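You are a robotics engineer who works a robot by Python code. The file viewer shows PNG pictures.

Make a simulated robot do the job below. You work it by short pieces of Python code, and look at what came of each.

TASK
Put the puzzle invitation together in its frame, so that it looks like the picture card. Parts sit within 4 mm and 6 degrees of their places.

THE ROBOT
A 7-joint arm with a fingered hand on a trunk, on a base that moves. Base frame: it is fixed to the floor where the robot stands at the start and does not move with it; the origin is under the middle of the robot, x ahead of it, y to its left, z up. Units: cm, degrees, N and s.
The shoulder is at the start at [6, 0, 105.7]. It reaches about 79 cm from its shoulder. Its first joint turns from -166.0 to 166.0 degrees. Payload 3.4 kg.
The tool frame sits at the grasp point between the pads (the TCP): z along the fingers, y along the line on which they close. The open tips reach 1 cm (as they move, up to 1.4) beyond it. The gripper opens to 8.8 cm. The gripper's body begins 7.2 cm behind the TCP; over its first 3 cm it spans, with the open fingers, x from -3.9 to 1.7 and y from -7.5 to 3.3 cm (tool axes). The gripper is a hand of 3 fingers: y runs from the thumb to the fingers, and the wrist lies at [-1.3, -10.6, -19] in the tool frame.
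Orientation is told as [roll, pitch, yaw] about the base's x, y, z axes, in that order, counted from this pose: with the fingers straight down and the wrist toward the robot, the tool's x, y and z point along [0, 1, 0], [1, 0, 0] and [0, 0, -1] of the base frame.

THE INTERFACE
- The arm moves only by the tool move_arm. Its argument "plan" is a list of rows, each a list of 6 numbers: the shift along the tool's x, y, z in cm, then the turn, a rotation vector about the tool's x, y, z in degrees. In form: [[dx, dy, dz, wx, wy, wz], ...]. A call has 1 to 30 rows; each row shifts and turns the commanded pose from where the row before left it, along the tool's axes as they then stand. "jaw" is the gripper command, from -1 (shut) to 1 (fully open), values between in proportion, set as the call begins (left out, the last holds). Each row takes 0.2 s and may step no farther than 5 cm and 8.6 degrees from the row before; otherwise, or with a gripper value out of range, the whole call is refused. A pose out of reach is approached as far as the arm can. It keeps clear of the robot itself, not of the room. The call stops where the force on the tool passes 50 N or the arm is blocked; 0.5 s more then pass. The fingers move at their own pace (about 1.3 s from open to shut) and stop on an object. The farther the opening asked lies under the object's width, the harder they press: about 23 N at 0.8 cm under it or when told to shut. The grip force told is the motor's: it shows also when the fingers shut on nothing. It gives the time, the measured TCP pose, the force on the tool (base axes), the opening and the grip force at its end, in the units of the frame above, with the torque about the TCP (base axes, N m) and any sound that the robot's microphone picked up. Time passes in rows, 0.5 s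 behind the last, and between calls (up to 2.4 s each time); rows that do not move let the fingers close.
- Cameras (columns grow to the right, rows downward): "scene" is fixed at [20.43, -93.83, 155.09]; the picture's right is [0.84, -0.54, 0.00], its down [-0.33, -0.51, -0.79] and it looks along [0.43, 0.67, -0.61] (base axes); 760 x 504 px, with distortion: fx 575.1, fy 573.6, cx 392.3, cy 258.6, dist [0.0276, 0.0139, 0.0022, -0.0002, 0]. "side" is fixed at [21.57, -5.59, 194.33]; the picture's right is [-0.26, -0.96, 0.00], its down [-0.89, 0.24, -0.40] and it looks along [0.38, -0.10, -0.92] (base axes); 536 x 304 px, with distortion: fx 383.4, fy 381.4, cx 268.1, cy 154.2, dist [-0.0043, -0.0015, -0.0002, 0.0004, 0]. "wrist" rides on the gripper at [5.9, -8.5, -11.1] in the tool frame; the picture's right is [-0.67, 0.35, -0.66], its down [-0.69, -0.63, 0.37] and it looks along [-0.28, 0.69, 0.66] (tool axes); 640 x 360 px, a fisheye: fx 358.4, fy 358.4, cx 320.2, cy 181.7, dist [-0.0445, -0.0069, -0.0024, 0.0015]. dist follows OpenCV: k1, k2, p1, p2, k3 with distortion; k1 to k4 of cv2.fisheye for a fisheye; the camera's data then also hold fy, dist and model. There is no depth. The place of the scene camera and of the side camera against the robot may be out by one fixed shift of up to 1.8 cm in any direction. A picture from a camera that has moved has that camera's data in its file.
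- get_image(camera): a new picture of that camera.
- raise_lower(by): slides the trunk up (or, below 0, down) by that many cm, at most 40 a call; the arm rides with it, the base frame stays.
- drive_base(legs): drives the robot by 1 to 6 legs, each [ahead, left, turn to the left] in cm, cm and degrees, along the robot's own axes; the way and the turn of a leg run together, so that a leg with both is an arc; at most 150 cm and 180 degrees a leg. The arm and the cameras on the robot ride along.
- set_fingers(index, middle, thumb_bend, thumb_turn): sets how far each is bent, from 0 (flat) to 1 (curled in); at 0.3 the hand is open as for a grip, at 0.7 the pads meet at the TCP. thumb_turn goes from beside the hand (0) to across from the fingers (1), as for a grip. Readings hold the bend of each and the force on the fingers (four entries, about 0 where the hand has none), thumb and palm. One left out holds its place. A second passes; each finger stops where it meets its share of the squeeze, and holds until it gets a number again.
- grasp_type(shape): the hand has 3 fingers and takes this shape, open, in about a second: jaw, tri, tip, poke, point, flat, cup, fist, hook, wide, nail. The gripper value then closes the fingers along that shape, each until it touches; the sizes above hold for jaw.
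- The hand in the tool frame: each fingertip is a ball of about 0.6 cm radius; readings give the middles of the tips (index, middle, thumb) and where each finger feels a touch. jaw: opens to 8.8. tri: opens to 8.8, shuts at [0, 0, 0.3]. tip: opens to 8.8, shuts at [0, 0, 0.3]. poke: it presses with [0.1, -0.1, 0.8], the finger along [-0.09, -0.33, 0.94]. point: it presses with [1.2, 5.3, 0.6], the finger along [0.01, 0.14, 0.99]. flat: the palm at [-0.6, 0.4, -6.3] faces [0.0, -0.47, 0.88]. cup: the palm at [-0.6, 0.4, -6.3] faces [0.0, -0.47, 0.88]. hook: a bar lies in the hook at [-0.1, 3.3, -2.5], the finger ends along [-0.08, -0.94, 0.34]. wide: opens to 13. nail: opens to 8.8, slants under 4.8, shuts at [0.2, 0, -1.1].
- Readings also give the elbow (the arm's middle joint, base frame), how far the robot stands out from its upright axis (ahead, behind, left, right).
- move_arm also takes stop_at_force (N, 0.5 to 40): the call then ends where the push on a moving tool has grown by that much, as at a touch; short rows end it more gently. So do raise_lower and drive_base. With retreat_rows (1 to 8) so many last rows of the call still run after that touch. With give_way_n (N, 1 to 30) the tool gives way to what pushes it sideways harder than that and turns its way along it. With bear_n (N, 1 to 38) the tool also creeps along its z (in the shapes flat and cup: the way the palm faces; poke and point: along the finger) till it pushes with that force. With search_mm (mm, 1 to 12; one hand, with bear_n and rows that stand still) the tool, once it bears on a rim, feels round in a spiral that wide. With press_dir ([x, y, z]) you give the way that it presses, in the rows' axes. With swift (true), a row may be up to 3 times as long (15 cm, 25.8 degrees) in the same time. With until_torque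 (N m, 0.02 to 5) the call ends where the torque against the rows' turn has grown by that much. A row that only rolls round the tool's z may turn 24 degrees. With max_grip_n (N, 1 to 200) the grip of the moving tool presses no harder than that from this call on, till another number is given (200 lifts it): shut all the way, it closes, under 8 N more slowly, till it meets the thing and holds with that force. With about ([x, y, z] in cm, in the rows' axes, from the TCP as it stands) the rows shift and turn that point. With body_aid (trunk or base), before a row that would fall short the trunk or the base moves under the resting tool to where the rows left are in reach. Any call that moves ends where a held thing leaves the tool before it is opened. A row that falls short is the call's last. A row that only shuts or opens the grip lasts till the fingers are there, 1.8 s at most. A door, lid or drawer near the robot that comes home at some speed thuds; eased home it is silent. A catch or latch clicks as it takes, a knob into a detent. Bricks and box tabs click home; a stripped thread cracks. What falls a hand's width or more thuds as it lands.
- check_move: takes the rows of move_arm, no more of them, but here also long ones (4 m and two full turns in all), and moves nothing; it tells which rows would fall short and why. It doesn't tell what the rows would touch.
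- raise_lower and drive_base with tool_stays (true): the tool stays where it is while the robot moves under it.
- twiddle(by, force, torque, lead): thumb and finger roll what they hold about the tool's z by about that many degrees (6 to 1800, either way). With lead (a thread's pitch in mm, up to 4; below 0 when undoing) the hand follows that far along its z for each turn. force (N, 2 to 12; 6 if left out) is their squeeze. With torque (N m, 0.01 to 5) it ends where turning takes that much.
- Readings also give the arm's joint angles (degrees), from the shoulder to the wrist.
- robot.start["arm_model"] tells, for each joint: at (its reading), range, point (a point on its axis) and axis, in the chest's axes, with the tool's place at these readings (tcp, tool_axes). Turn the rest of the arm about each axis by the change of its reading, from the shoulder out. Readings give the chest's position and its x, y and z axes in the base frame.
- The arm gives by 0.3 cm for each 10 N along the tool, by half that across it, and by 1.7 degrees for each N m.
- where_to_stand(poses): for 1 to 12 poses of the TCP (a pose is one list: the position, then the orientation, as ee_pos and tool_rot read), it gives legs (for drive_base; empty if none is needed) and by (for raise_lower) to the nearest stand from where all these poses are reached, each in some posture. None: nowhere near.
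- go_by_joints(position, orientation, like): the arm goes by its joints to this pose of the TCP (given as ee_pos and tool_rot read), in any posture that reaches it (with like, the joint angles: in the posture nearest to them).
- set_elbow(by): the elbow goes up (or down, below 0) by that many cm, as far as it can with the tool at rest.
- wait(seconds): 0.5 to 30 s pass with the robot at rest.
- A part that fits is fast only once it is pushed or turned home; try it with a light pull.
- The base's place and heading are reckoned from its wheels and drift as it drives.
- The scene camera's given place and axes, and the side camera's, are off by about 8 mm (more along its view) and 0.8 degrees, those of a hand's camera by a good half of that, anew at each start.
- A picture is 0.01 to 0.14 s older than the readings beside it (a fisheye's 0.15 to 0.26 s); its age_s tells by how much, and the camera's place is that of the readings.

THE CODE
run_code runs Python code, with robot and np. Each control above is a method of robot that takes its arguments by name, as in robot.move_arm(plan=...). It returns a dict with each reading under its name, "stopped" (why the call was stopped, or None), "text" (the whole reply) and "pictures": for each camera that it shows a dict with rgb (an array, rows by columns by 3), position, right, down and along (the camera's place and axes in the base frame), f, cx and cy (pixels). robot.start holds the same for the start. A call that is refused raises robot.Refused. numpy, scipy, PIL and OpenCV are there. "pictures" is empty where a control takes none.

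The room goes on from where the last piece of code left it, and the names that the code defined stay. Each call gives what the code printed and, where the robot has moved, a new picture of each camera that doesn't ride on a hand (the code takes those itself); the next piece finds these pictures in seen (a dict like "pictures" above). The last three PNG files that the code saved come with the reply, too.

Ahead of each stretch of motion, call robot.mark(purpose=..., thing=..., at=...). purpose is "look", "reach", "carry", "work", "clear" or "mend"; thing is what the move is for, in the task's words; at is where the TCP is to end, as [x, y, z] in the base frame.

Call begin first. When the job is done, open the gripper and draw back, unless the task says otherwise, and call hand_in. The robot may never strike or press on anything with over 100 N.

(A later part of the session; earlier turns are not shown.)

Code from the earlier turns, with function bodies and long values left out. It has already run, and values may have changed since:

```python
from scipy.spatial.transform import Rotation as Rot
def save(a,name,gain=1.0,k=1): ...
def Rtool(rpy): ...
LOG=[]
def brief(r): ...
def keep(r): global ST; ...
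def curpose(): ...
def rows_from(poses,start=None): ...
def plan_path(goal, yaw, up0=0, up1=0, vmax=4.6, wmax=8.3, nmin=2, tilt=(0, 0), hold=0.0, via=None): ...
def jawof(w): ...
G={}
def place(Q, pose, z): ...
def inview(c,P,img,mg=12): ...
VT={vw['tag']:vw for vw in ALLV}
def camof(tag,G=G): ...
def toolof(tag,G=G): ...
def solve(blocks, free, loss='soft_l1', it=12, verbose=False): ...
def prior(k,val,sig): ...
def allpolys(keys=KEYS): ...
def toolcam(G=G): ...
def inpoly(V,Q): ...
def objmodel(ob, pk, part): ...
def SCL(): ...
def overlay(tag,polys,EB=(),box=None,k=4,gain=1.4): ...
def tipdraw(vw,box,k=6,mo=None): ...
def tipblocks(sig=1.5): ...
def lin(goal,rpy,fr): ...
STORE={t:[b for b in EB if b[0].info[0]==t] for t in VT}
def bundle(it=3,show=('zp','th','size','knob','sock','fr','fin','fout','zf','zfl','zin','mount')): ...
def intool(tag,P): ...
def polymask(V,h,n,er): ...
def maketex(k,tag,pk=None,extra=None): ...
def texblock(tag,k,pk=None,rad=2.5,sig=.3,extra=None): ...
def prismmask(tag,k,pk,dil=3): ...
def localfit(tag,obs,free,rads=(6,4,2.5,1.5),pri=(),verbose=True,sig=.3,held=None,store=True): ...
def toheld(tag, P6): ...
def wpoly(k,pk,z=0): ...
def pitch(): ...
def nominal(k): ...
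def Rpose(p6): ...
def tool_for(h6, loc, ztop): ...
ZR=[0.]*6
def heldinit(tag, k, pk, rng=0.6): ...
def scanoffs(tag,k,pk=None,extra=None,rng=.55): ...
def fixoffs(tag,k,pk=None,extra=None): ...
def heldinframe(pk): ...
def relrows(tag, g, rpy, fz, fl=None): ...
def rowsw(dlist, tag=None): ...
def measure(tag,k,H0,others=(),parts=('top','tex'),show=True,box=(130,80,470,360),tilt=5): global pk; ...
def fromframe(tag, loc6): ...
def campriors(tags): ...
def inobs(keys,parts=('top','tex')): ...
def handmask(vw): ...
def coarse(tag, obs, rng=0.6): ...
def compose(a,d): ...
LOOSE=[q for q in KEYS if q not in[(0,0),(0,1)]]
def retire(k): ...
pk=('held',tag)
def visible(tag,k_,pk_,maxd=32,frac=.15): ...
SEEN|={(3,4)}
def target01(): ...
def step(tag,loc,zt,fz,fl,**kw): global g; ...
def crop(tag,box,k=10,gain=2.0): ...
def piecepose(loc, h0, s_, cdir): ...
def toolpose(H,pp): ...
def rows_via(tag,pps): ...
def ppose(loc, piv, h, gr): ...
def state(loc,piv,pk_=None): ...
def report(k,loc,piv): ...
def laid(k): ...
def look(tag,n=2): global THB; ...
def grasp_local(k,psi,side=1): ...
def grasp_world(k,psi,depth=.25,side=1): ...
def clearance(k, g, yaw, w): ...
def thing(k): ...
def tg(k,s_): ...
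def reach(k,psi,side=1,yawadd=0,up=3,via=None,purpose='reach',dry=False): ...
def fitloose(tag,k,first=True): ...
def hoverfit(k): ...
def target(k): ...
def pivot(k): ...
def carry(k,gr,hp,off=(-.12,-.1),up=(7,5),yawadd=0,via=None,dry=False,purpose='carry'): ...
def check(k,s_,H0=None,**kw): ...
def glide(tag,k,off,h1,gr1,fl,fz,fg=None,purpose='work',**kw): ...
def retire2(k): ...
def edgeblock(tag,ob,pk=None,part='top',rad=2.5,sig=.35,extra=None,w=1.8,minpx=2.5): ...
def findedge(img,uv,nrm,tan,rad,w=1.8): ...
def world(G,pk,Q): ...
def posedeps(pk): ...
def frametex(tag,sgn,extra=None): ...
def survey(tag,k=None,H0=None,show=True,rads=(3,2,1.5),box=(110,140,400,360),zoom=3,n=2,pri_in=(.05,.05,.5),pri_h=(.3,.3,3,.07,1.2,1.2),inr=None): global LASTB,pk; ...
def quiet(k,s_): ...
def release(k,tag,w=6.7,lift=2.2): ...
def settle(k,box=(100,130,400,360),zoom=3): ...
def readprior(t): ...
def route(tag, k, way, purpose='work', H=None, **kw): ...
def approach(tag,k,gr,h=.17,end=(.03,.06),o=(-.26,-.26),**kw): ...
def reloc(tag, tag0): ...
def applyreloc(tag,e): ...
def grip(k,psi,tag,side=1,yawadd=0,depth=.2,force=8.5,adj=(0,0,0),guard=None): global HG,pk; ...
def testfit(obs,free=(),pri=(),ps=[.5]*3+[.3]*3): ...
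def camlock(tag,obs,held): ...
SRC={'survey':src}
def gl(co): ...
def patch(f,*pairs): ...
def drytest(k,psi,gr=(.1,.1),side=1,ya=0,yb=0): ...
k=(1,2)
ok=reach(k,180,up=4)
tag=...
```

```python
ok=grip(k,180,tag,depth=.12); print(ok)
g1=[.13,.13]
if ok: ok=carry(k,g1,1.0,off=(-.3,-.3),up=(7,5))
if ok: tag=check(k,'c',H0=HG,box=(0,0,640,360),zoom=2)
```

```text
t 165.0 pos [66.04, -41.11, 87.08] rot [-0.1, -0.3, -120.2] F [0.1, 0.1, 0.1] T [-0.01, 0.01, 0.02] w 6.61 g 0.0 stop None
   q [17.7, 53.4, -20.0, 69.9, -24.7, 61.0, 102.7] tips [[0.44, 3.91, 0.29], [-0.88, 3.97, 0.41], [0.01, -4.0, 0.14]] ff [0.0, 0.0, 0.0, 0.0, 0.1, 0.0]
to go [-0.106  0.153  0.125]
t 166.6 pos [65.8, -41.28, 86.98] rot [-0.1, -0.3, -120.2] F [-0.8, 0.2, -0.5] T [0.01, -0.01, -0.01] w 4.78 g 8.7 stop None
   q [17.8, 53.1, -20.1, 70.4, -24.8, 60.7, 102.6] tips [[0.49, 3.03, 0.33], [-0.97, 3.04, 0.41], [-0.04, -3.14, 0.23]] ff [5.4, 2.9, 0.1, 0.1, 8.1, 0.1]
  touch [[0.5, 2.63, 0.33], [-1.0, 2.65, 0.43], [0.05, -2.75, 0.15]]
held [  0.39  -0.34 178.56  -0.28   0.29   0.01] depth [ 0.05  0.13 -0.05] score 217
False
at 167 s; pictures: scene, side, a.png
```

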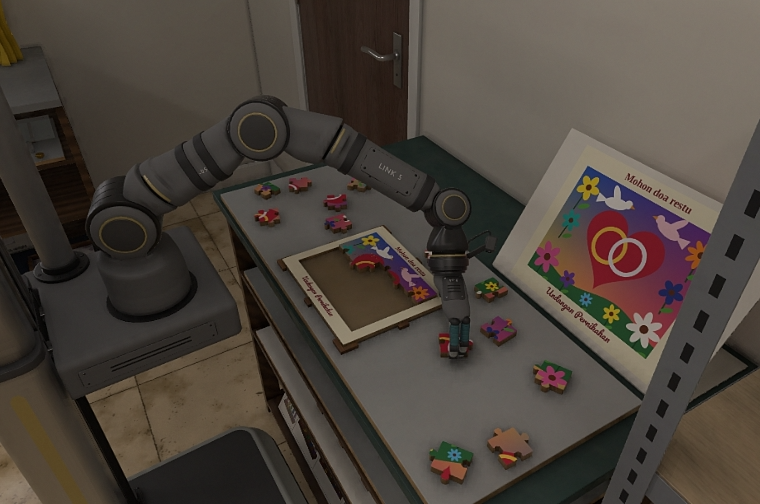

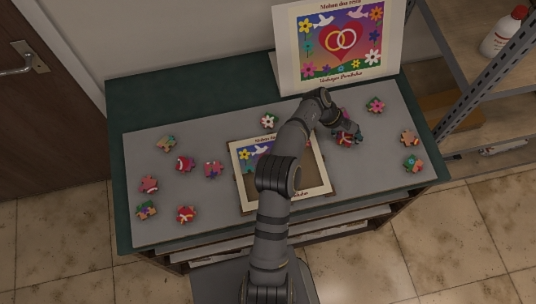

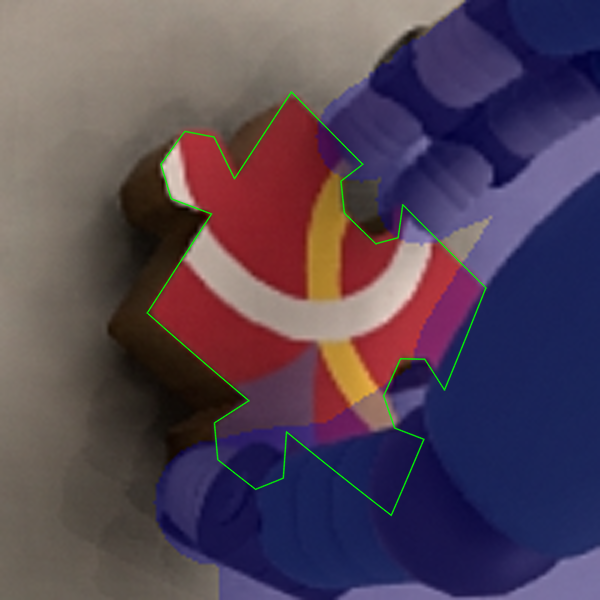

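```python
ZG=86.70
def heldfit(k,w):
    global pk,HG
    tag=tg(k,'g'); v=look(tag); pk=('held',tag); H0=toheld(tag,np.r_[G[k],G['zp']])+[0,0,0,.08,0,0]; best=None
    lo=[q for q in LOOSE if q in SEEN and q!=k and visible(tag,q,q,30,.3)]
    for dd in[(0,0),(-.25,0),(-.5,0),(.25,0),(0,.25),(0,-.25)]:
        G[pk]=H0+[*dd,0,0,0,0]; G['cam',tag]=readprior(tag)
        localfit(tag,[(q,q,'top') for q in lo]+[(k,pk,'top'),(k,pk,'tex'),(k,pk,'bot')],[pk],held=(k,pk),rads=(5,3,1.5),pri=[prior(pk,G[pk],[.5,.5,5,.1,2,2])],verbose=False)
        sc_=sum(np.sum(1/(1+b[0](G)**2)) for b in STORE[tag] if b[0].info[1]==k)
        if best is None or sc_>best[0]: best=(sc_,G[pk].copy(),G['cam',tag].copy())
    STORE.pop(tag); G[pk]=best[1]; G['cam',tag]=best[2]
    HG=G[pk].copy(); dep=np.array(ST['fingertips'])[:,2]+HG[3]; print('held',np.round(HG,2),'depth',np.round(dep,2),'score',round(best[0]))
    save(overlay(tag,[(wpoly(k,pk),(0,255,0))],(),(200,160,400,360),3),'a.png')
    return dep.mean()>.15 and ST['width']>w-1.0 and ST['finger forces'][4]>4
def grip(k,psi,tag,side=1,yawadd=0,zg=None,force=8.5,adj=(0,0,0),guard=None):
    zg=zg or ZG; g,yaw,w=grasp_world(k,psi,.2,side); yaw+=yawadd+adj[2]; g=g+Rtool([0,0,yaw])@[adj[0],adj[1],0]
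    robot.mark(purpose='reach',thing=thing(k),at=[g[0],g[1],zg])
    kw={'stop_at_force':guard} if guard else {}
    g[2]=zg+.13+toolof(tag)[1][2]-ST['ee_pos'][2]
    r=keep(robot.move_arm(plan=relrows(tag,g,[0,0,yaw],[.3,.68,.92,1],[.55,1,1,1])+[ZR],**kw)); brief(r)
    if r['stopped']: return False
    tag=tg(k,'p'); look(tag); lo=[q for q in LOOSE if (q in SEEN and visible(tag,q,q,30,.3)) or q==k]
    localfit(tag,[(q,q,'top') for q in lo]+[(k,k,'tex'),(k,k,'bot')],[],rads=(6,3,1.5),verbose=False)
    R,p=toolof(tag); e=(g-p)@R; e[2]=r['ee_pos'][2]-zg; print('to go',np.round(e,3))
    if np.abs(e).max()>.55: return False
    r=keep(robot.move_arm(plan=[[float(e[0])*.8,float(e[1])*.5,float(e[2])*(1 if e[2]>0 else .6),0,0,0]]+[ZR]*5,jaw=-1,max_grip_n=force))
    if r['finger forces'][4]<4: r=keep(robot.wait(seconds=.5))
    brief(r); return heldfit(k,w)
robot.mark(purpose='mend',thing=thing(k),at=[ST['ee_pos'][0],ST['ee_pos'][1],ZG])
r=keep(robot.move_arm(plan=[ZR,[0,0,.28,0,0,0]],jaw=jawof(5.9))); brief(r)
e_=r['ee_pos'][2]-ZG
r=keep(robot.move_arm(plan=[[0,0,max(0,e_),0,0,0]]+[ZR]*4,jaw=-1,max_grip_n=8.5))
if r['finger forces'][4]<4: r=keep(robot.wait(seconds=.5))
brief(r); ok=heldfit(k,5.3); print(ok)
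if ok: ok=carry(k,g1,1.0,off=(-.3,-.3),up=(7,5))
if ok: tag=check(k,'c',H0=HG,box=(0,0,640,360),zoom=2)
```

```text
t 168.3 pos [65.85, -41.07, 86.64] rot [-0.1, -0.3, -120.2] F [-0.3, -0.4, 0.1] T [0.0, -0.01, -0.02] w 5.96 g 0.1 stop None
   q [17.7, 53.4, -20.1, 70.4, -24.7, 60.5, 102.9] tips [[0.52, 3.46, 0.38], [-1.07, 3.64, 0.42], [0.02, -3.56, 0.21]] ff [0.1, 0.0, 0.1, 0.0, 0.0, 0.0]
t 170.1 pos [65.84, -41.08, 86.63] rot [-0.1, -0.3, -120.3] F [-0.1, 0.5, -1.2] T [0.02, -0.02, -0.01] w 4.78 g 8.3 stop None
   q [17.7, 53.4, -20.1, 70.5, -24.7, 60.5, 102.9] tips [[0.42, 2.96, 0.3], [-0.92, 3.04, 0.28], [0.01, -3.1, 0.36]] ff [4.8, 3.4, 0.0, 0.1, 8.3, 0.0]
held [  0.44  -0.33 178.62  -0.01   0.88   0.08] depth [0.29 0.27 0.35] score 209
True
to [ 63.78 -19.58  89.  ] [  -6.4    7.7 -180.9] rows 12 7.66
t 172.6 pos [63.8, -19.71, 89.03] rot [-6.3, 7.8, 178.9] F [0.6, 0.1, 0.4] T [0.0, -0.02, 0.01] w 4.78 g 8.4 stop None
   q [4.5, 42.7, -19.5, 81.3, 7.4, 87.4, 153.6] tips [[0.42, 2.96, 0.3], [-0.92, 3.04, 0.28], [0.01, -3.1, 0.36]] ff [4.9, 3.4, 0.0, 0.0, 8.3, 0.1]
c12_0 lock 765 cam [-0.01 -0.02  0.33 -0.23 -0.1   0.56] fr moved [0. 0. 0.]
  (0, 2) [0.03 0.13 0.72]  (0, 3) [0.03 0.17 0.31]  (0, 4) [0.02 0.23 0.32]
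  held [  0.44  -0.33 178.69  -0.02   1.06   0.08] sd [0.008 0.005 0.057 0.01 ] score 224 [('top', 90), ('tex', 137), ('bot', 35)]
  off [-0.233 -0.43  -0.136] h 1.307 slope [0.135 0.127] corners TR,TL,BL,BR [0.95 1.53 0.94 0.37]
at 173 s; pictures: scene, side, a.png
```

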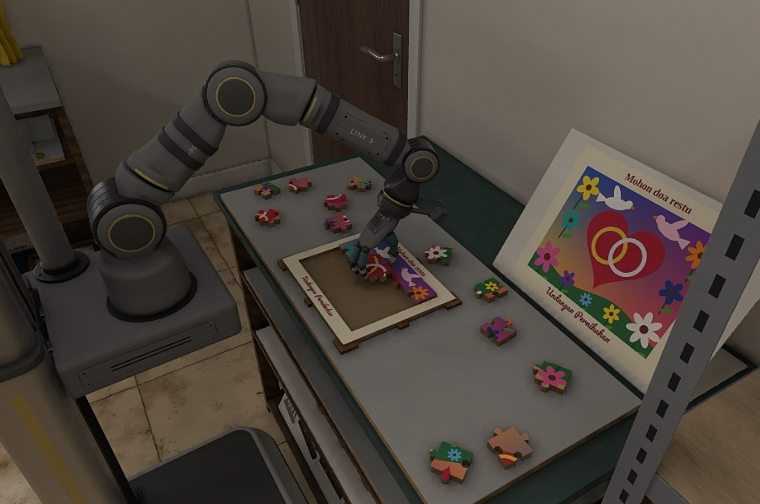

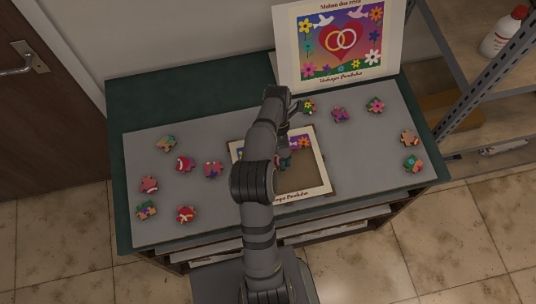

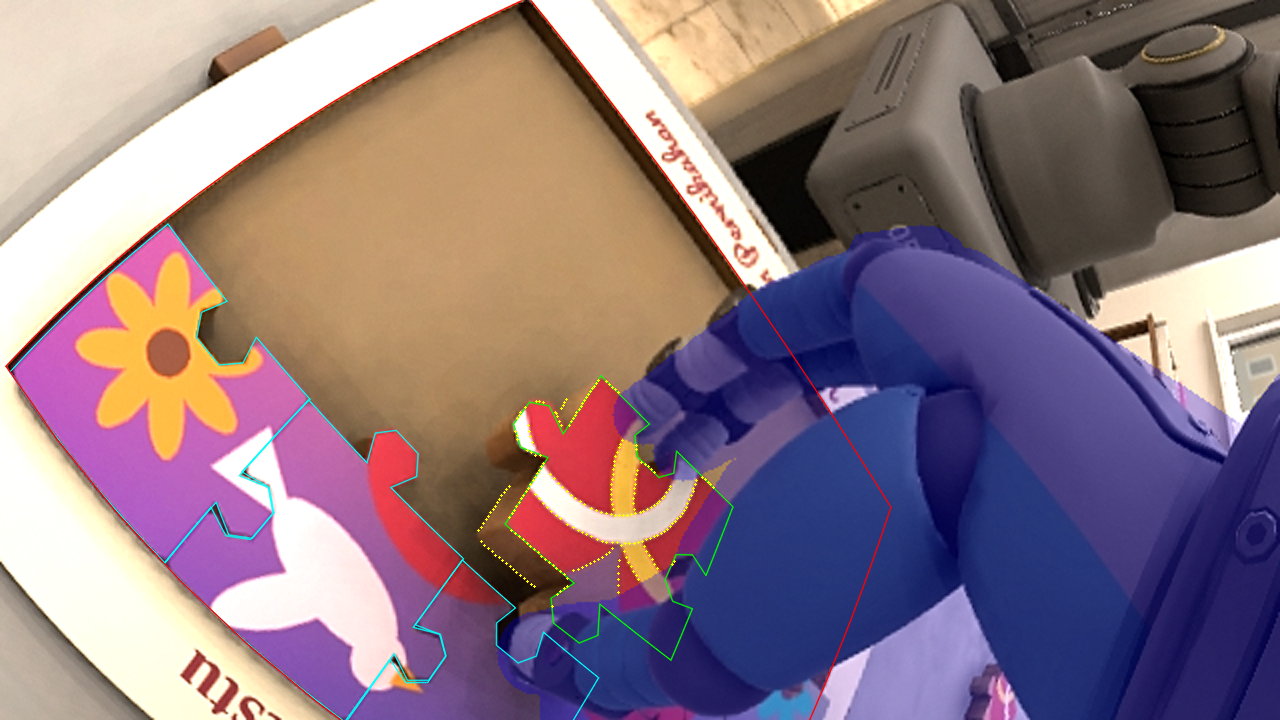

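```python
G['zin'][0]-=.04
G['in',(1,1)][1]+=.1
survey(tag,k,HG,show=False); report(k,target(k),pivot(k)); print(target(k)-nominal(k))
r=approach(tag,k,g1,h=.2,end=(.0,.05),o=(-.2,-.26)); tag=check(k,'d')
```

```text
c12_0 lock 824 cam [ 0.01 -0.03  0.3  -0.22  0.02  0.53] fr moved [0. 0. 0.]
  (0, 2) [0.03 0.13 0.77]  (0, 3) [0.03 0.16 0.27]  (0, 4) [0.03 0.22 0.28]
  held [  0.44  -0.33 178.69  -0.02   1.06   0.08] sd [0.008 0.005 0.057 0.01 ] score 224 [('top', 90), ('tex', 137), ('bot', 35)]
  off [-0.22  -0.486 -0.184] h 1.325 slope [0.133 0.127] corners TR,TL,BL,BR [0.97 1.54 0.96 0.39]
[0.04137709 0.07931822 0.27297016]
t 174.1 pos [63.73, -19.25, 88.06] rot [-6.6, 7.5, 179.1] F [-0.4, -2.6, 0.5] T [-0.01, 0.02, -0.01] w 4.77 g 8.7 stop None
   q [4.2, 43.8, -19.2, 81.5, 7.9, 86.6, 153.9] tips [[0.42, 2.96, 0.3], [-0.88, 3.08, 0.39], [-0.1, -3.04, 0.27]] ff [4.9, 3.7, 0.1, 0.0, 8.0, 0.0]
d12_0 lock 668 cam [ 0.08  0.08 -0.01  0.01  0.05 -0.06] fr moved [0. 0. 0.]
  (0, 2) [0.04 0.11 0.61]  (0, 3) [0.03 0.14 0.22]  (0, 4) [0.03 0.2  0.23]
  held [  0.44  -0.32 180.17   0.     1.9   -0.11] sd [0.009 0.006 0.059 0.012] score 189 [('top', 90), ('tex', 140)]
  off [-0.303  0.104  0.839] h 0.134 slope [0.131 0.147] corners TR,TL,BL,BR [-0.3   0.36 -0.21 -0.87]
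at 174 s; pictures: scene, side, a.png
```

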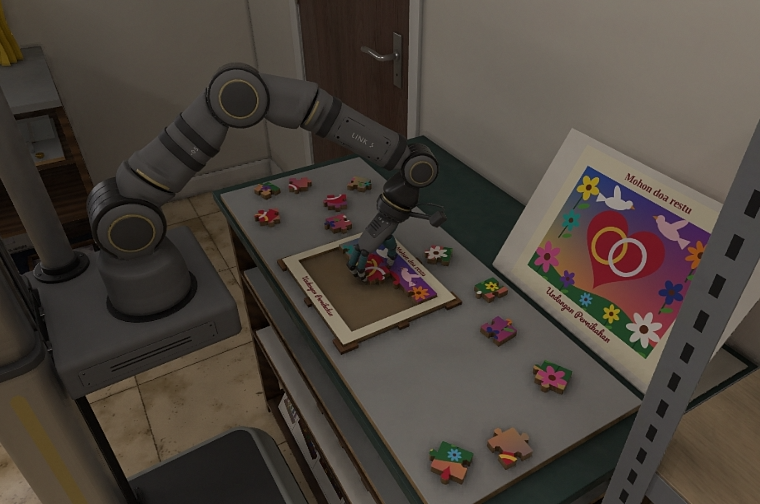

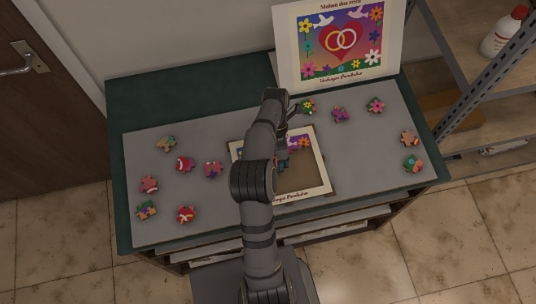

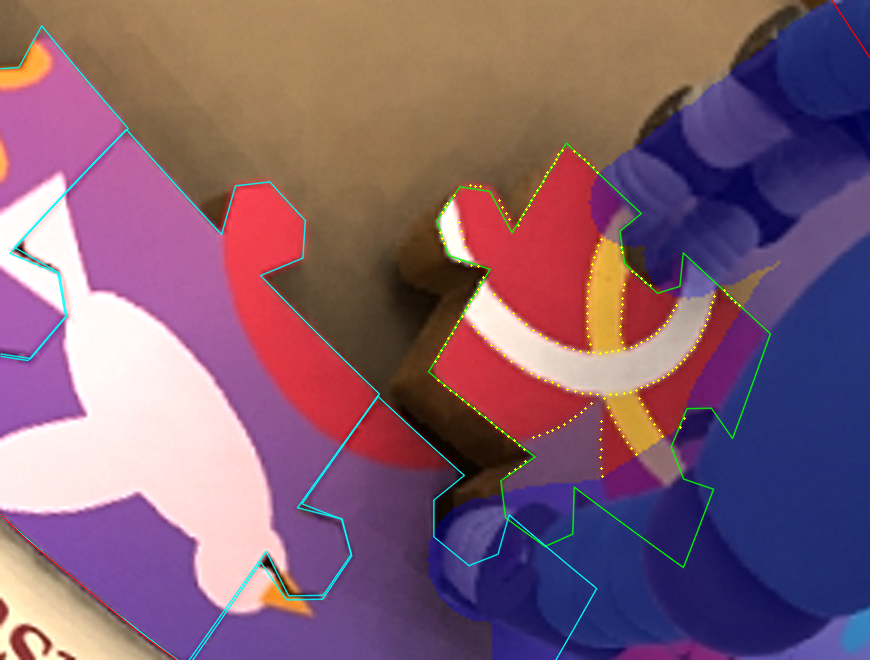

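```python
HU=G['held','c12_0'].copy()
d_,h_,gr_=state(target(k),pivot(k)); G['held','tmp']=HU; VT['tmp']=VT[tag]; G['cam','tmp']=G['cam',tag]; print('unloaded',state(target(k),pivot(k),('held','tmp')))
r=route(tag,k,[(-.2,.03,.16,g1),(-.08,.03,.15,g1),(0,.03,.15,g1)],H=HU); tag=check(k,'e',H0=HU)
```

```text
unloaded (array([-0.24226209,  0.07627356, -0.61933524]), np.float64(0.08505310181659809), array([0.12506684, 0.13609736]))
t 175.0 pos [63.99, -19.1, 88.04] rot [-6.3, 7.9, 179.2] F [-2.3, -2.4, 0.4] T [-0.06, 0.03, 0.03] w 4.78 g 8.9 stop None
   q [4.0, 43.9, -19.2, 81.3, 7.9, 86.3, 154.1] tips [[0.42, 2.96, 0.3], [-0.88, 3.08, 0.39], [-0.1, -3.04, 0.27]] ff [5.0, 3.8, 0.0, 0.0, 7.6, 0.0]
e12_0 lock 661 cam [-0.02  0.02  0.02  0.03  0.05 -0.08] fr moved [0. 0. 0.]
  (0, 2) [0.04 0.12 0.58]  (0, 3) [0.03 0.15 0.21]  (0, 4) [0.02 0.21 0.23]
  held [  0.44  -0.3  180.04  -0.     2.51  -0.09] sd [0.009 0.006 0.058 0.012] score 193 [('top', 92), ('tex', 140)]
  off [-0.143  0.093  0.845] h 0.155 slope [0.138 0.153] corners TR,TL,BL,BR [-0.3   0.39 -0.21 -0.9 ]
at 175 s; pictures: scene, side, a.png
```

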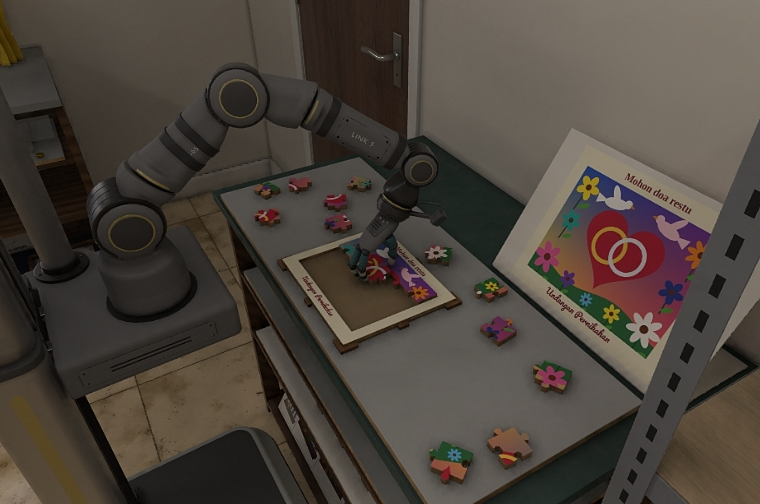

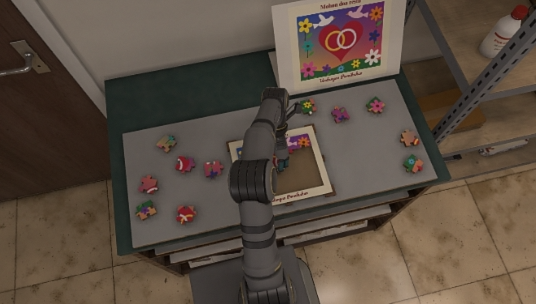

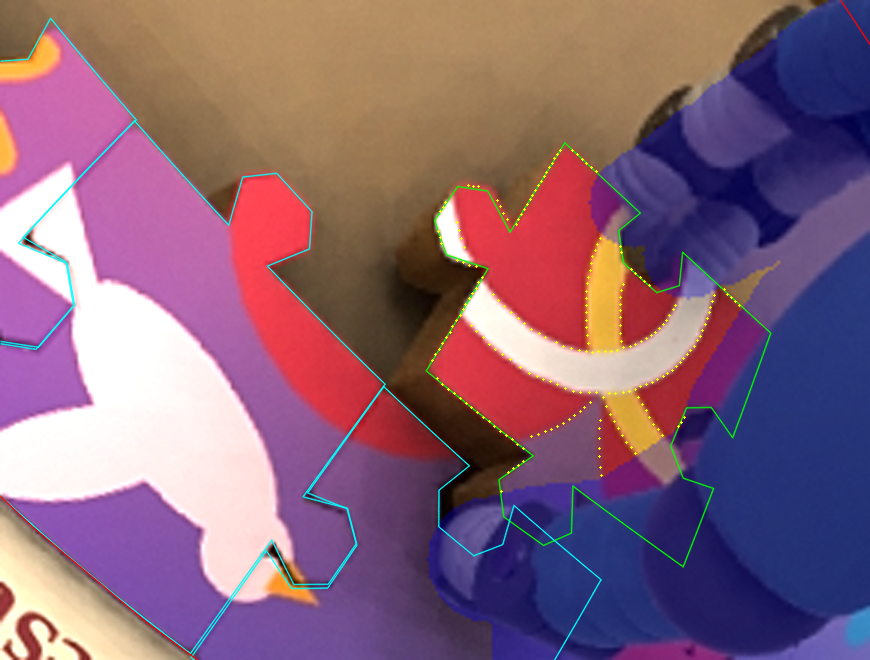

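```python
import re,ast
def aimoff(n=8):
    R_=Rtool(ST['tool_rot']); p_=np.array(ST['ee_pos']); tips=np.array(ST['fingertips']); E=[]
    for i in range(n):
        d=np.ones(3)*(i/n-.5)*.1; t_=robot.check_move(plan=[list(d@R_)+[0,0,0]])['text']
        E.append(np.array(ast.literal_eval(t_.split('frame): ')[1].split('\n')[0]))-d-(p_+tips@R_.T))
    return np.mean(E,0)
print(np.round(aimoff(),3))
for s_ in LOG[-12:]: print(s_['time'],s_['ee_pos'],s_['tool_rot'],s_['force'])
```

```text
[[ 0.131 -0.05  -0.023]
 [ 0.151  0.059 -0.01 ]
 [ 0.231  0.007 -0.034]]
151.8 [63.6, -14.69, 88.77] [-7.1, -7.4, 90.4] [0.7, -0.4, -1.0]
153.1 [63.94, -14.66, 87.84] [-8.5, -7.9, 89.6] [0.2, 0.4, -0.3]
154.8 [64.1, -14.45, 87.87] [-5.2, -6.6, 89.0] [0.0, -1.2, 3.1]
157.3 [64.06, -14.46, 89.84] [-0.2, 0.1, 89.3] [1.2, 0.1, 0.2]
163.3 [65.81, -41.26, 89.1] [0.0, 0.2, -120.4] [-0.7, 0.1, 0.6]
165.0 [66.04, -41.11, 87.08] [-0.1, -0.3, -120.2] [0.1, 0.1, 0.1]
166.6 [65.8, -41.28, 86.98] [-0.1, -0.3, -120.2] [-0.8, 0.2, -0.5]
168.3 [65.85, -41.07, 86.64] [-0.1, -0.3, -120.2] [-0.3, -0.4, 0.1]
170.1 [65.84, -41.08, 86.63] [-0.1, -0.3, -120.3] [-0.1, 0.5, -1.2]
172.6 [63.8, -19.71, 89.03] [-6.3, 7.8, 178.9] [0.6, 0.1, 0.4]
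174.1 [63.73, -19.25, 88.06] [-6.6, 7.5, 179.1] [-0.4, -2.6, 0.5]
175.0 [63.99, -19.1, 88.04] [-6.3, 7.9, 179.2] [-2.3, -2.4, 0.4]
at 175 s; pictures: scene, side
```

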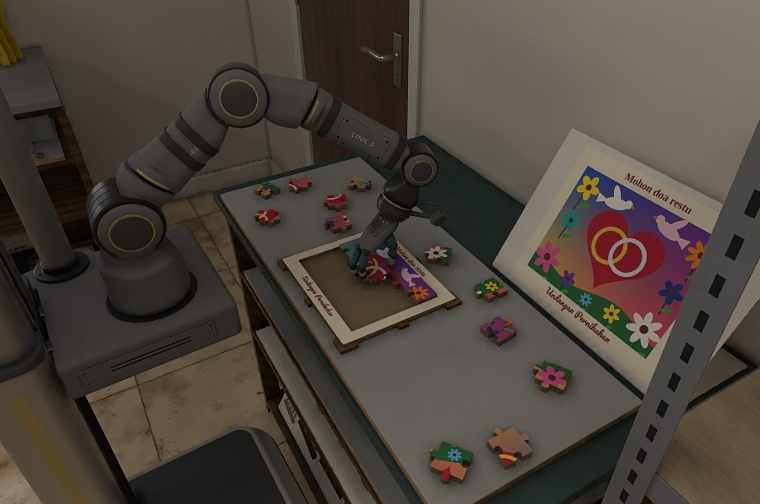

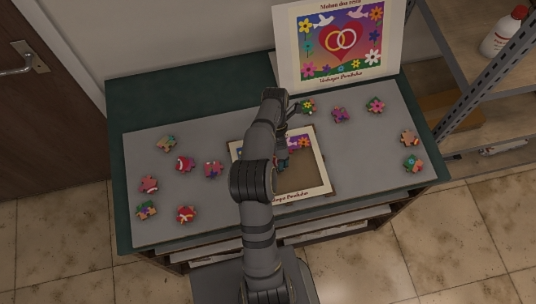

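```python
patch(glide,("+[ZR]","+[ZR]*3"))
patch(route,("+[ZR]","+[ZR]*3"))
patch(carry,("(rows+[ZR,ZR])[:30]","(rows+[ZR]*4)[:30]"))
patch(reach,("(rows+[ZR,ZR])[:30]","(rows+[ZR]*3)[:30]"))
SRC.pop('grip',None); patch(grip,("+[ZR],**kw","+[ZR]*3,**kw"))
patch(release,("rows+[ZR]","rows+[ZR]*3"))
r=keep(robot.wait(seconds=.5)); brief(r); tag=check(k,'e',H0=HU)
```

```text
t 175.5 pos [63.99, -19.09, 88.05] rot [-6.3, 7.9, 179.2] F [-1.3, -1.9, 1.0] T [-0.01, 0.01, 0.04] w 4.78 g 8.4 stop None
   q [4.0, 43.9, -19.2, 81.3, 7.9, 86.4, 154.1] tips [[0.42, 2.96, 0.3], [-0.88, 3.08, 0.39], [-0.1, -3.04, 0.27]] ff [4.9, 3.8, 0.0, 0.0, 7.5, 0.1]
e12_1 lock 680 cam [ 0.05  0.04  0.03  0.02  0.04 -0.05] fr moved [0. 0. 0.]
  (0, 2) [0.03 0.12 0.67]  (0, 3) [0.03 0.15 0.22]  (0, 4) [0.02 0.21 0.23]
  held [  0.44  -0.27 180.1    0.02   3.4    0.12] sd [0.009 0.006 0.058 0.012] score 194 [('top', 91), ('tex', 140)]
  off [-0.078  0.116  0.94 ] h 0.216 slope [0.135 0.168] corners TR,TL,BL,BR [-0.3   0.45 -0.13 -0.89]
at 176 s; pictures: scene, side, a.png
```

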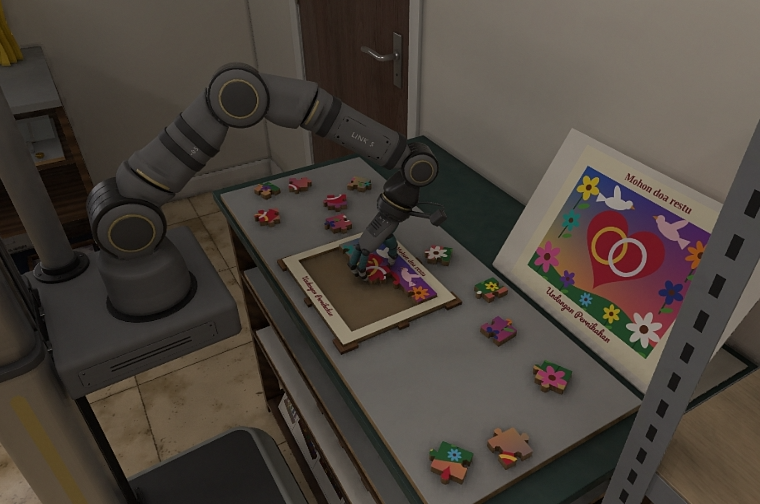

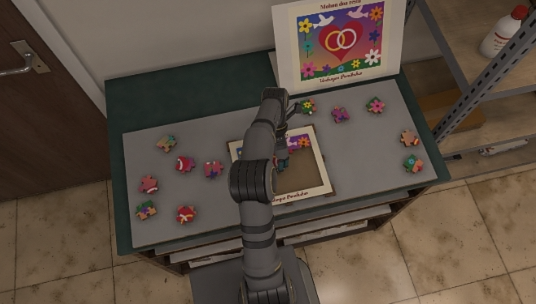

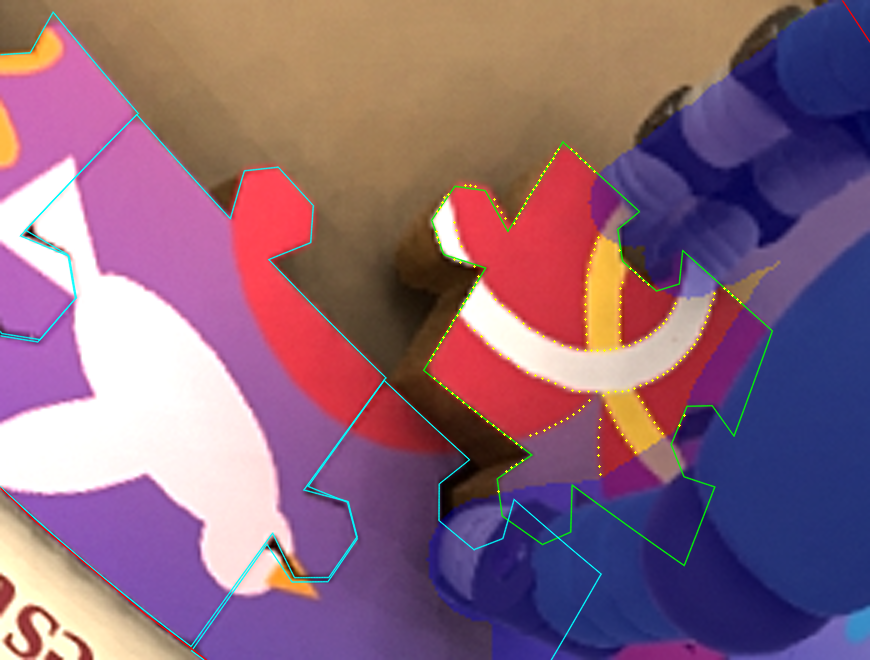

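```python
def unl(tag,H):
    G['held','tmp']=H; VT['tmp']=VT[tag]; G['cam','tmp']=G['cam',tag]; s_=state(target(k),pivot(k),('held','tmp')); print('  unloaded',np.round(s_[0],3),round(s_[1],3),np.round(s_[2],3)); return s_
unl(tag,HU); print(target(k)-nominal(k))
HM=HU.copy(); HM[4]=2.0
r=route(tag,k,[(-.03,.0,.14,(.125,.13)),(0,.0,.08,(.12,.12))],H=HM); tag=check(k,'e',H0=HU); unl(tag,HU)
```

```text
unloaded [-0.01   0.115 -0.486] 0.108 [0.133 0.131]
[0.04304961 0.07837569 0.24775964]
t 176.6 pos [64.08, -19.01, 88.12] rot [-4.8, 7.3, 179.3] F [-1.8, 1.3, -0.5] T [-0.01, 0.03, 0.03] w 4.77 g 8.8 stop None
   q [3.1, 44.2, -19.6, 80.9, 7.1, 86.4, 155.4] tips [[0.42, 2.96, 0.3], [-0.91, 2.97, 0.35], [-0.01, -3.17, 0.34]] ff [5.2, 3.2, 0.0, 0.0, 7.2, 0.0]
e12_2 lock 630 cam [ 0.05 -0.05 -0.05 -0.08  0.02  0.03] fr moved [0. 0. 0.]
  (0, 2) [0.   0.11 0.99]  (0, 3) [0.03 0.1  0.33]*  (0, 4) [0.03 0.16 0.35]*
  held [  0.44  -0.3  178.55  -0.01   1.71  -0.05] sd [0.009 0.006 0.058 0.012] score 193 [('top', 93), ('tex', 140)]
  off [ 0.076  0.061 -0.554] h 0.056 slope [0.126 0.115] corners TR,TL,BL,BR [-0.26  0.26 -0.29 -0.81]
  unloaded [ 0.078  0.085 -0.4  ] 0.023 [0.124 0.103]
at 177 s; pictures: scene, side, a.png
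```

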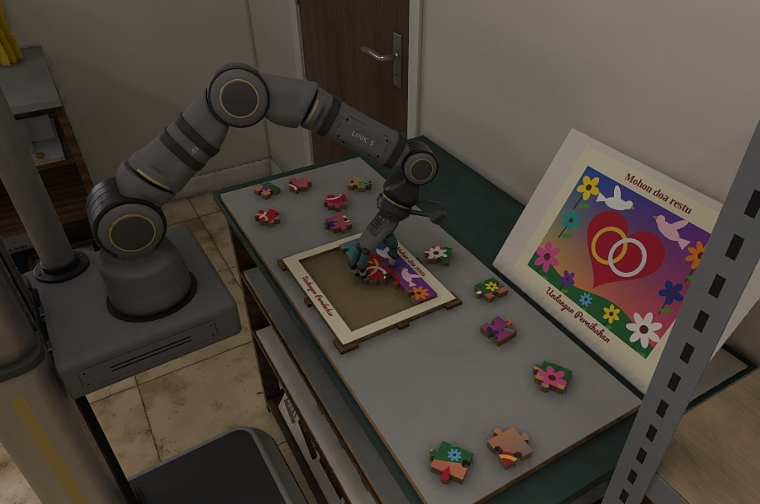

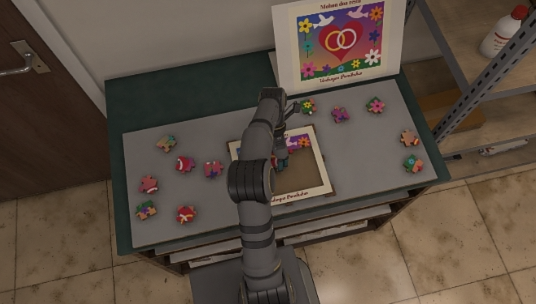

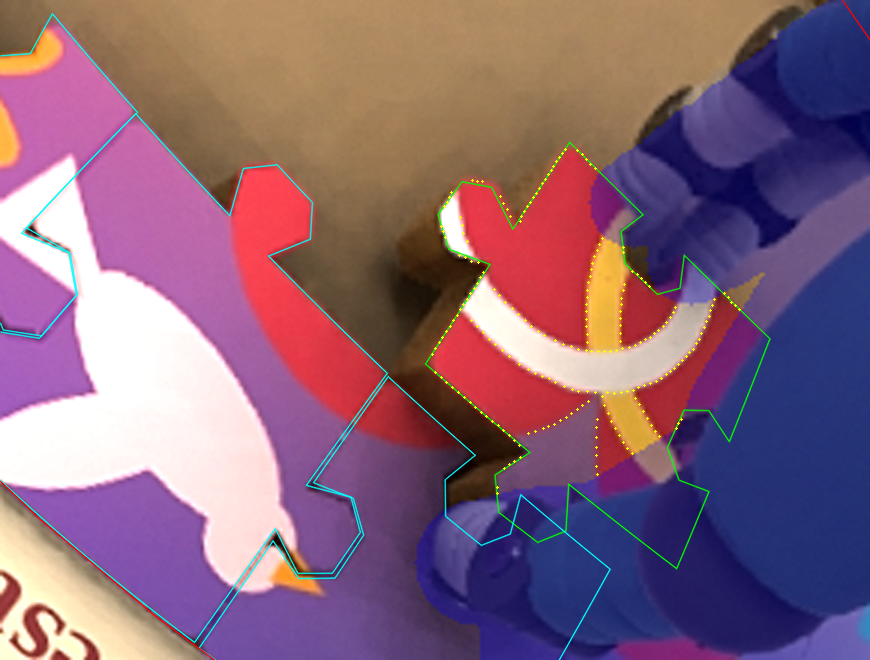

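```python
r=glide(tag,k,(.02,.03),-.2,(.08,.08),[.8,1,1],[.35,.7,1],[.2,.6,1],stop_at_force=3.5); tag=check(k,'f')
```

```text
t 178.0 pos [64.27, -19.18, 87.87] rot [-2.7, 4.2, 179.3] F [-1.8, 0.3, 1.6] T [-0.01, -0.02, 0.01] w 4.68 g 8.8 stop None
   q [2.2, 46.7, -20.0, 77.9, 6.0, 89.3, 157.3] tips [[0.42, 2.96, 0.3], [-1.0, 2.99, 0.47], [0.0, -3.09, 0.23]] ff [5.3, 3.6, 0.0, 0.1, 8.0, 0.1]
f12_0 lock 759 cam [ 0.    0.06  0.03 -0.01 -0.13  0.11] fr moved [0. 0. 0.]
  (0, 2) [0.03 0.09 0.9 ]  (0, 3) [0.03 0.1  0.29]  (0, 4) [0.03 0.15 0.35]
  held [  0.47  -0.33 178.96   0.02   1.13  -1.05] sd [0.009 0.006 0.06  0.012] score 183 [('top', 88), ('tex', 135)]
  off [ 0.043  0.05  -0.068] h -0.164 slope [0.095 0.068] corners TR,TL,BL,BR [-0.33 -0.02 -0.43 -0.74]
at 178 s; pictures: scene, side, a.png
```

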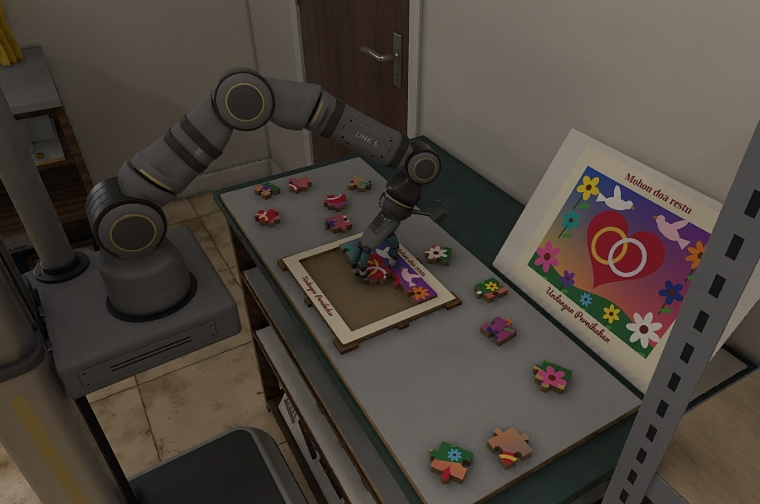

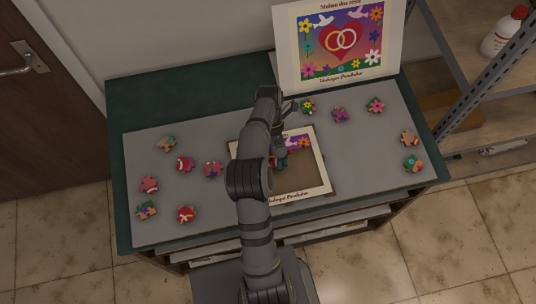

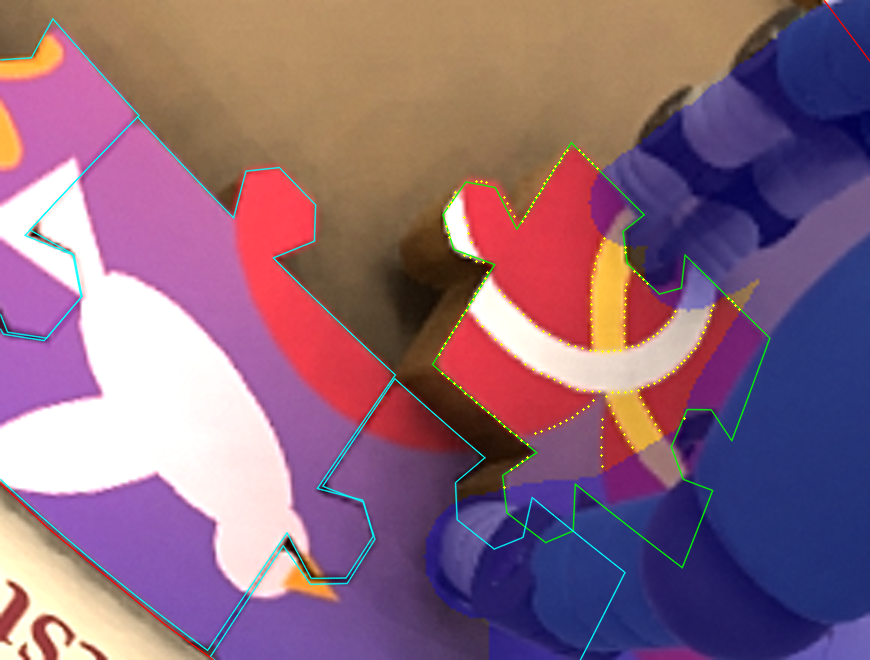

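```python
tag=release(k,tag)
def drytest(k,psi,gr=(.1,.1),side=1,ya=0,yb=0):
    g_,yaw,w=grasp_world(k,psi,side=side); p0,R_=curpose(); y0=ST['tool_rot'][2]; yaw+=ya
    if y0>120 and ST['joint angles'][6]>60: y0-=360
    q_,a_,w=grasp_local(k,psi,side); pl=place(nominal(k)[:2]+q_,G['fr'],87.9); y2=G['fr'][2]+a_+yb
    Rt=Rot.from_rotvec([gr[1],-gr[0],0]).as_matrix()
    P=[(p0+(g_+[0,0,3]-p0)*t,Rtool([0,0,y0+(yaw-y0)*t])) for t in np.linspace(0,1,9)[1:]]+[(g_,Rtool([0,0,yaw]))]
    P+=[(g_+(pl-g_)*t+[0,0,3],Rtool([0,0,yaw+(y2-yaw)*t])) for t in np.linspace(0,1,9)]+[(pl,Rt@Rtool([0,0,y2]))]
    print(k,psi,'yaws',round(y0),round(yaw),round(y2),'room',clearance(k,g_,yaw,w+1.4),robot.check_move(plan=rows_from(P))['text'].split('\n')[0][:300])
drytest((1,3),0); drytest((1,3),90)
```

```text
t 180.8 pos [64.2, -18.94, 90.12] rot [0.0, 0.0, 179.5] F [0.2, -0.1, -0.9] T [-0.03, -0.01, -0.02] w 6.54 g 0.1 stop None
   q [0.6, 47.7, -21.1, 73.5, 3.8, 96.4, 159.4] tips [[0.48, 3.84, 0.4], [-1.06, 3.93, 0.24], [0.07, -4.02, 0.16]] ff [0.0, 0.0, 0.0, 0.1, 0.1, 0.0]
r12_0 lock 880 cam [-0.08 -0.    0.08  0.02 -0.11  0.11] fr moved [0. 0. 0.]
  (0, 2) [0.02 0.09 1.03]  (0, 3) [0.03 0.1  0.36]  (0, 4) [0.03 0.16 0.39]  (1, 1) [0.06 0.05 0.34]
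  held [  0.26  -0.14 178.56  -3.    -0.21  -0.11] sd [0.01  0.006 0.062 0.017] score 205 [('top', 109), ('tex', 148)]
  top corners over laid level [0.06 0.05 0.03 0.04] off nominal [0.08 0.02 0.12]
  LAID
(1, 3) 0 yaws -180 -24 0 room [4.26 4.99 6.65] every row is in reach
(1, 3) 90 yaws -180 66 89 room [3.56 2.52 1.18] every row is in reach
at 181 s; pictures: scene, side, a.png
```

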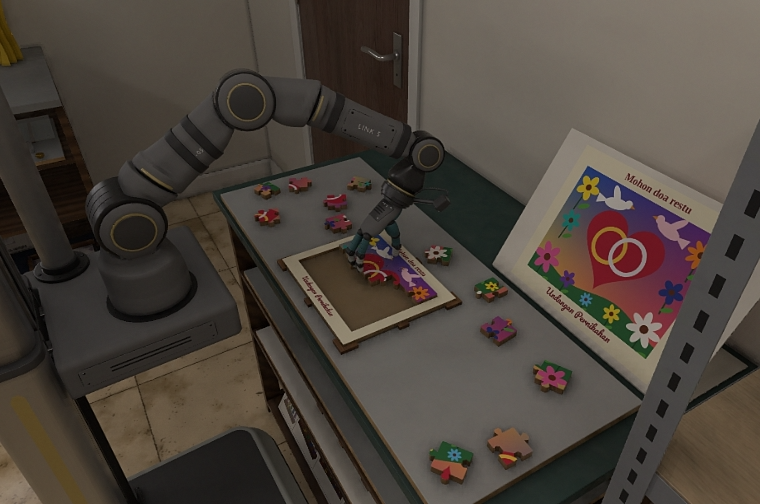

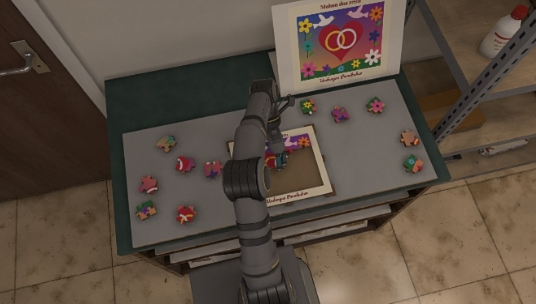

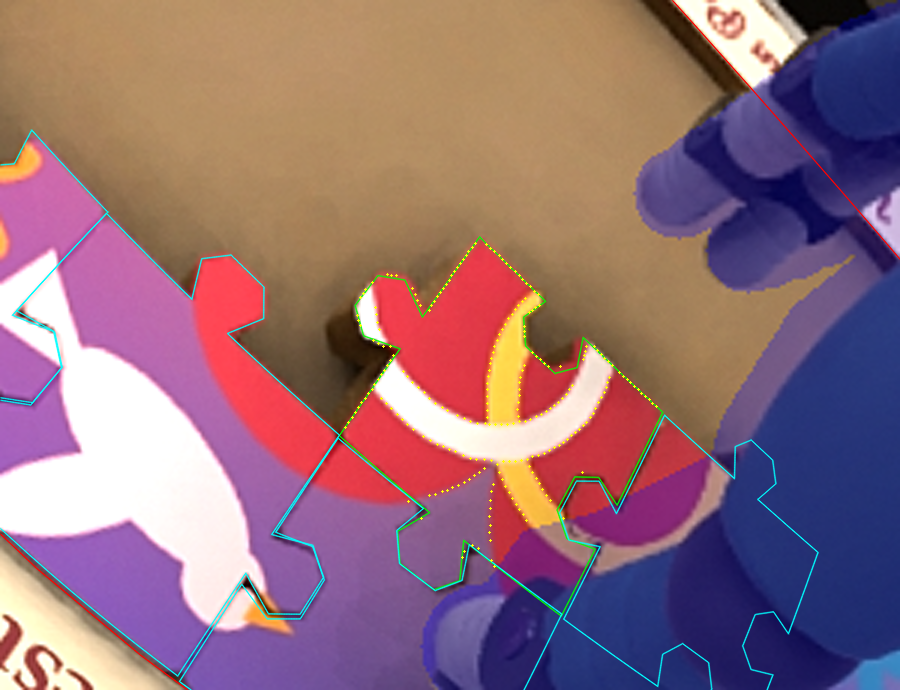

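```python
G['zin'][0]+=.015
patch(settle,("laid(k); print('  LAID')","laid(k); print('  LAID'); survey(tag,None,show=False)"))
survey(tag,None,show=False)
k=(1,3); ok=reach(k,0,up=4); print(ST['elbow'])
if ok: tag=hoverfit(k)
```

```text
r12_0 lock 1048 cam [-0.09 -0.    0.08  0.01 -0.13  0.11] fr moved [0. 0. 0.]
  (0, 2) [0.03 0.09 0.81]  (0, 3) [0.03 0.11 0.37]  (0, 4) [0.03 0.16 0.39]  (1, 1) [0.07 0.06 0.37]  (1, 2) [0.06 0.04 0.12]
to [69.86  8.73 89.22] -24.0 rows 24 room [4.26 4.99 6.65]
t 185.7 pos [69.86, 8.6, 89.07] rot [0.1, -0.1, -23.9] F [-0.1, -0.7, -0.1] T [-0.02, 0.01, 0.01] w 6.54 g 0.2 stop None
   q [-28.6, 23.5, -1.1, 112.6, -58.4, 33.0, 99.0] tips [[0.48, 3.84, 0.4], [-1.06, 3.93, 0.24], [0.07, -4.02, 0.16]] ff [0.1, 0.0, 0.0, 0.0, 0.0, 0.0]
[38.36, 0.66, 128.19]
coarse [ 3.49 -0.1   0.1 ]
offsets {('h', 0, 3): (-0.23, -0.27, 2.66), ('v', 1, 2): (0.06, 0.05, 2.56), ('h', 1, 3): (-0.28, -0.25, 2.93)}
rms 0.631686656885896 n 433 it 2
cam [-0.03  0.03 -0.16  0.22 -0.3  -0.14] piece [ 70.19   8.78 -25.53] with [(1, 3), (2, 0), (2, 3)]
tex 91
at 186 s; pictures: scene, side, a.png
```

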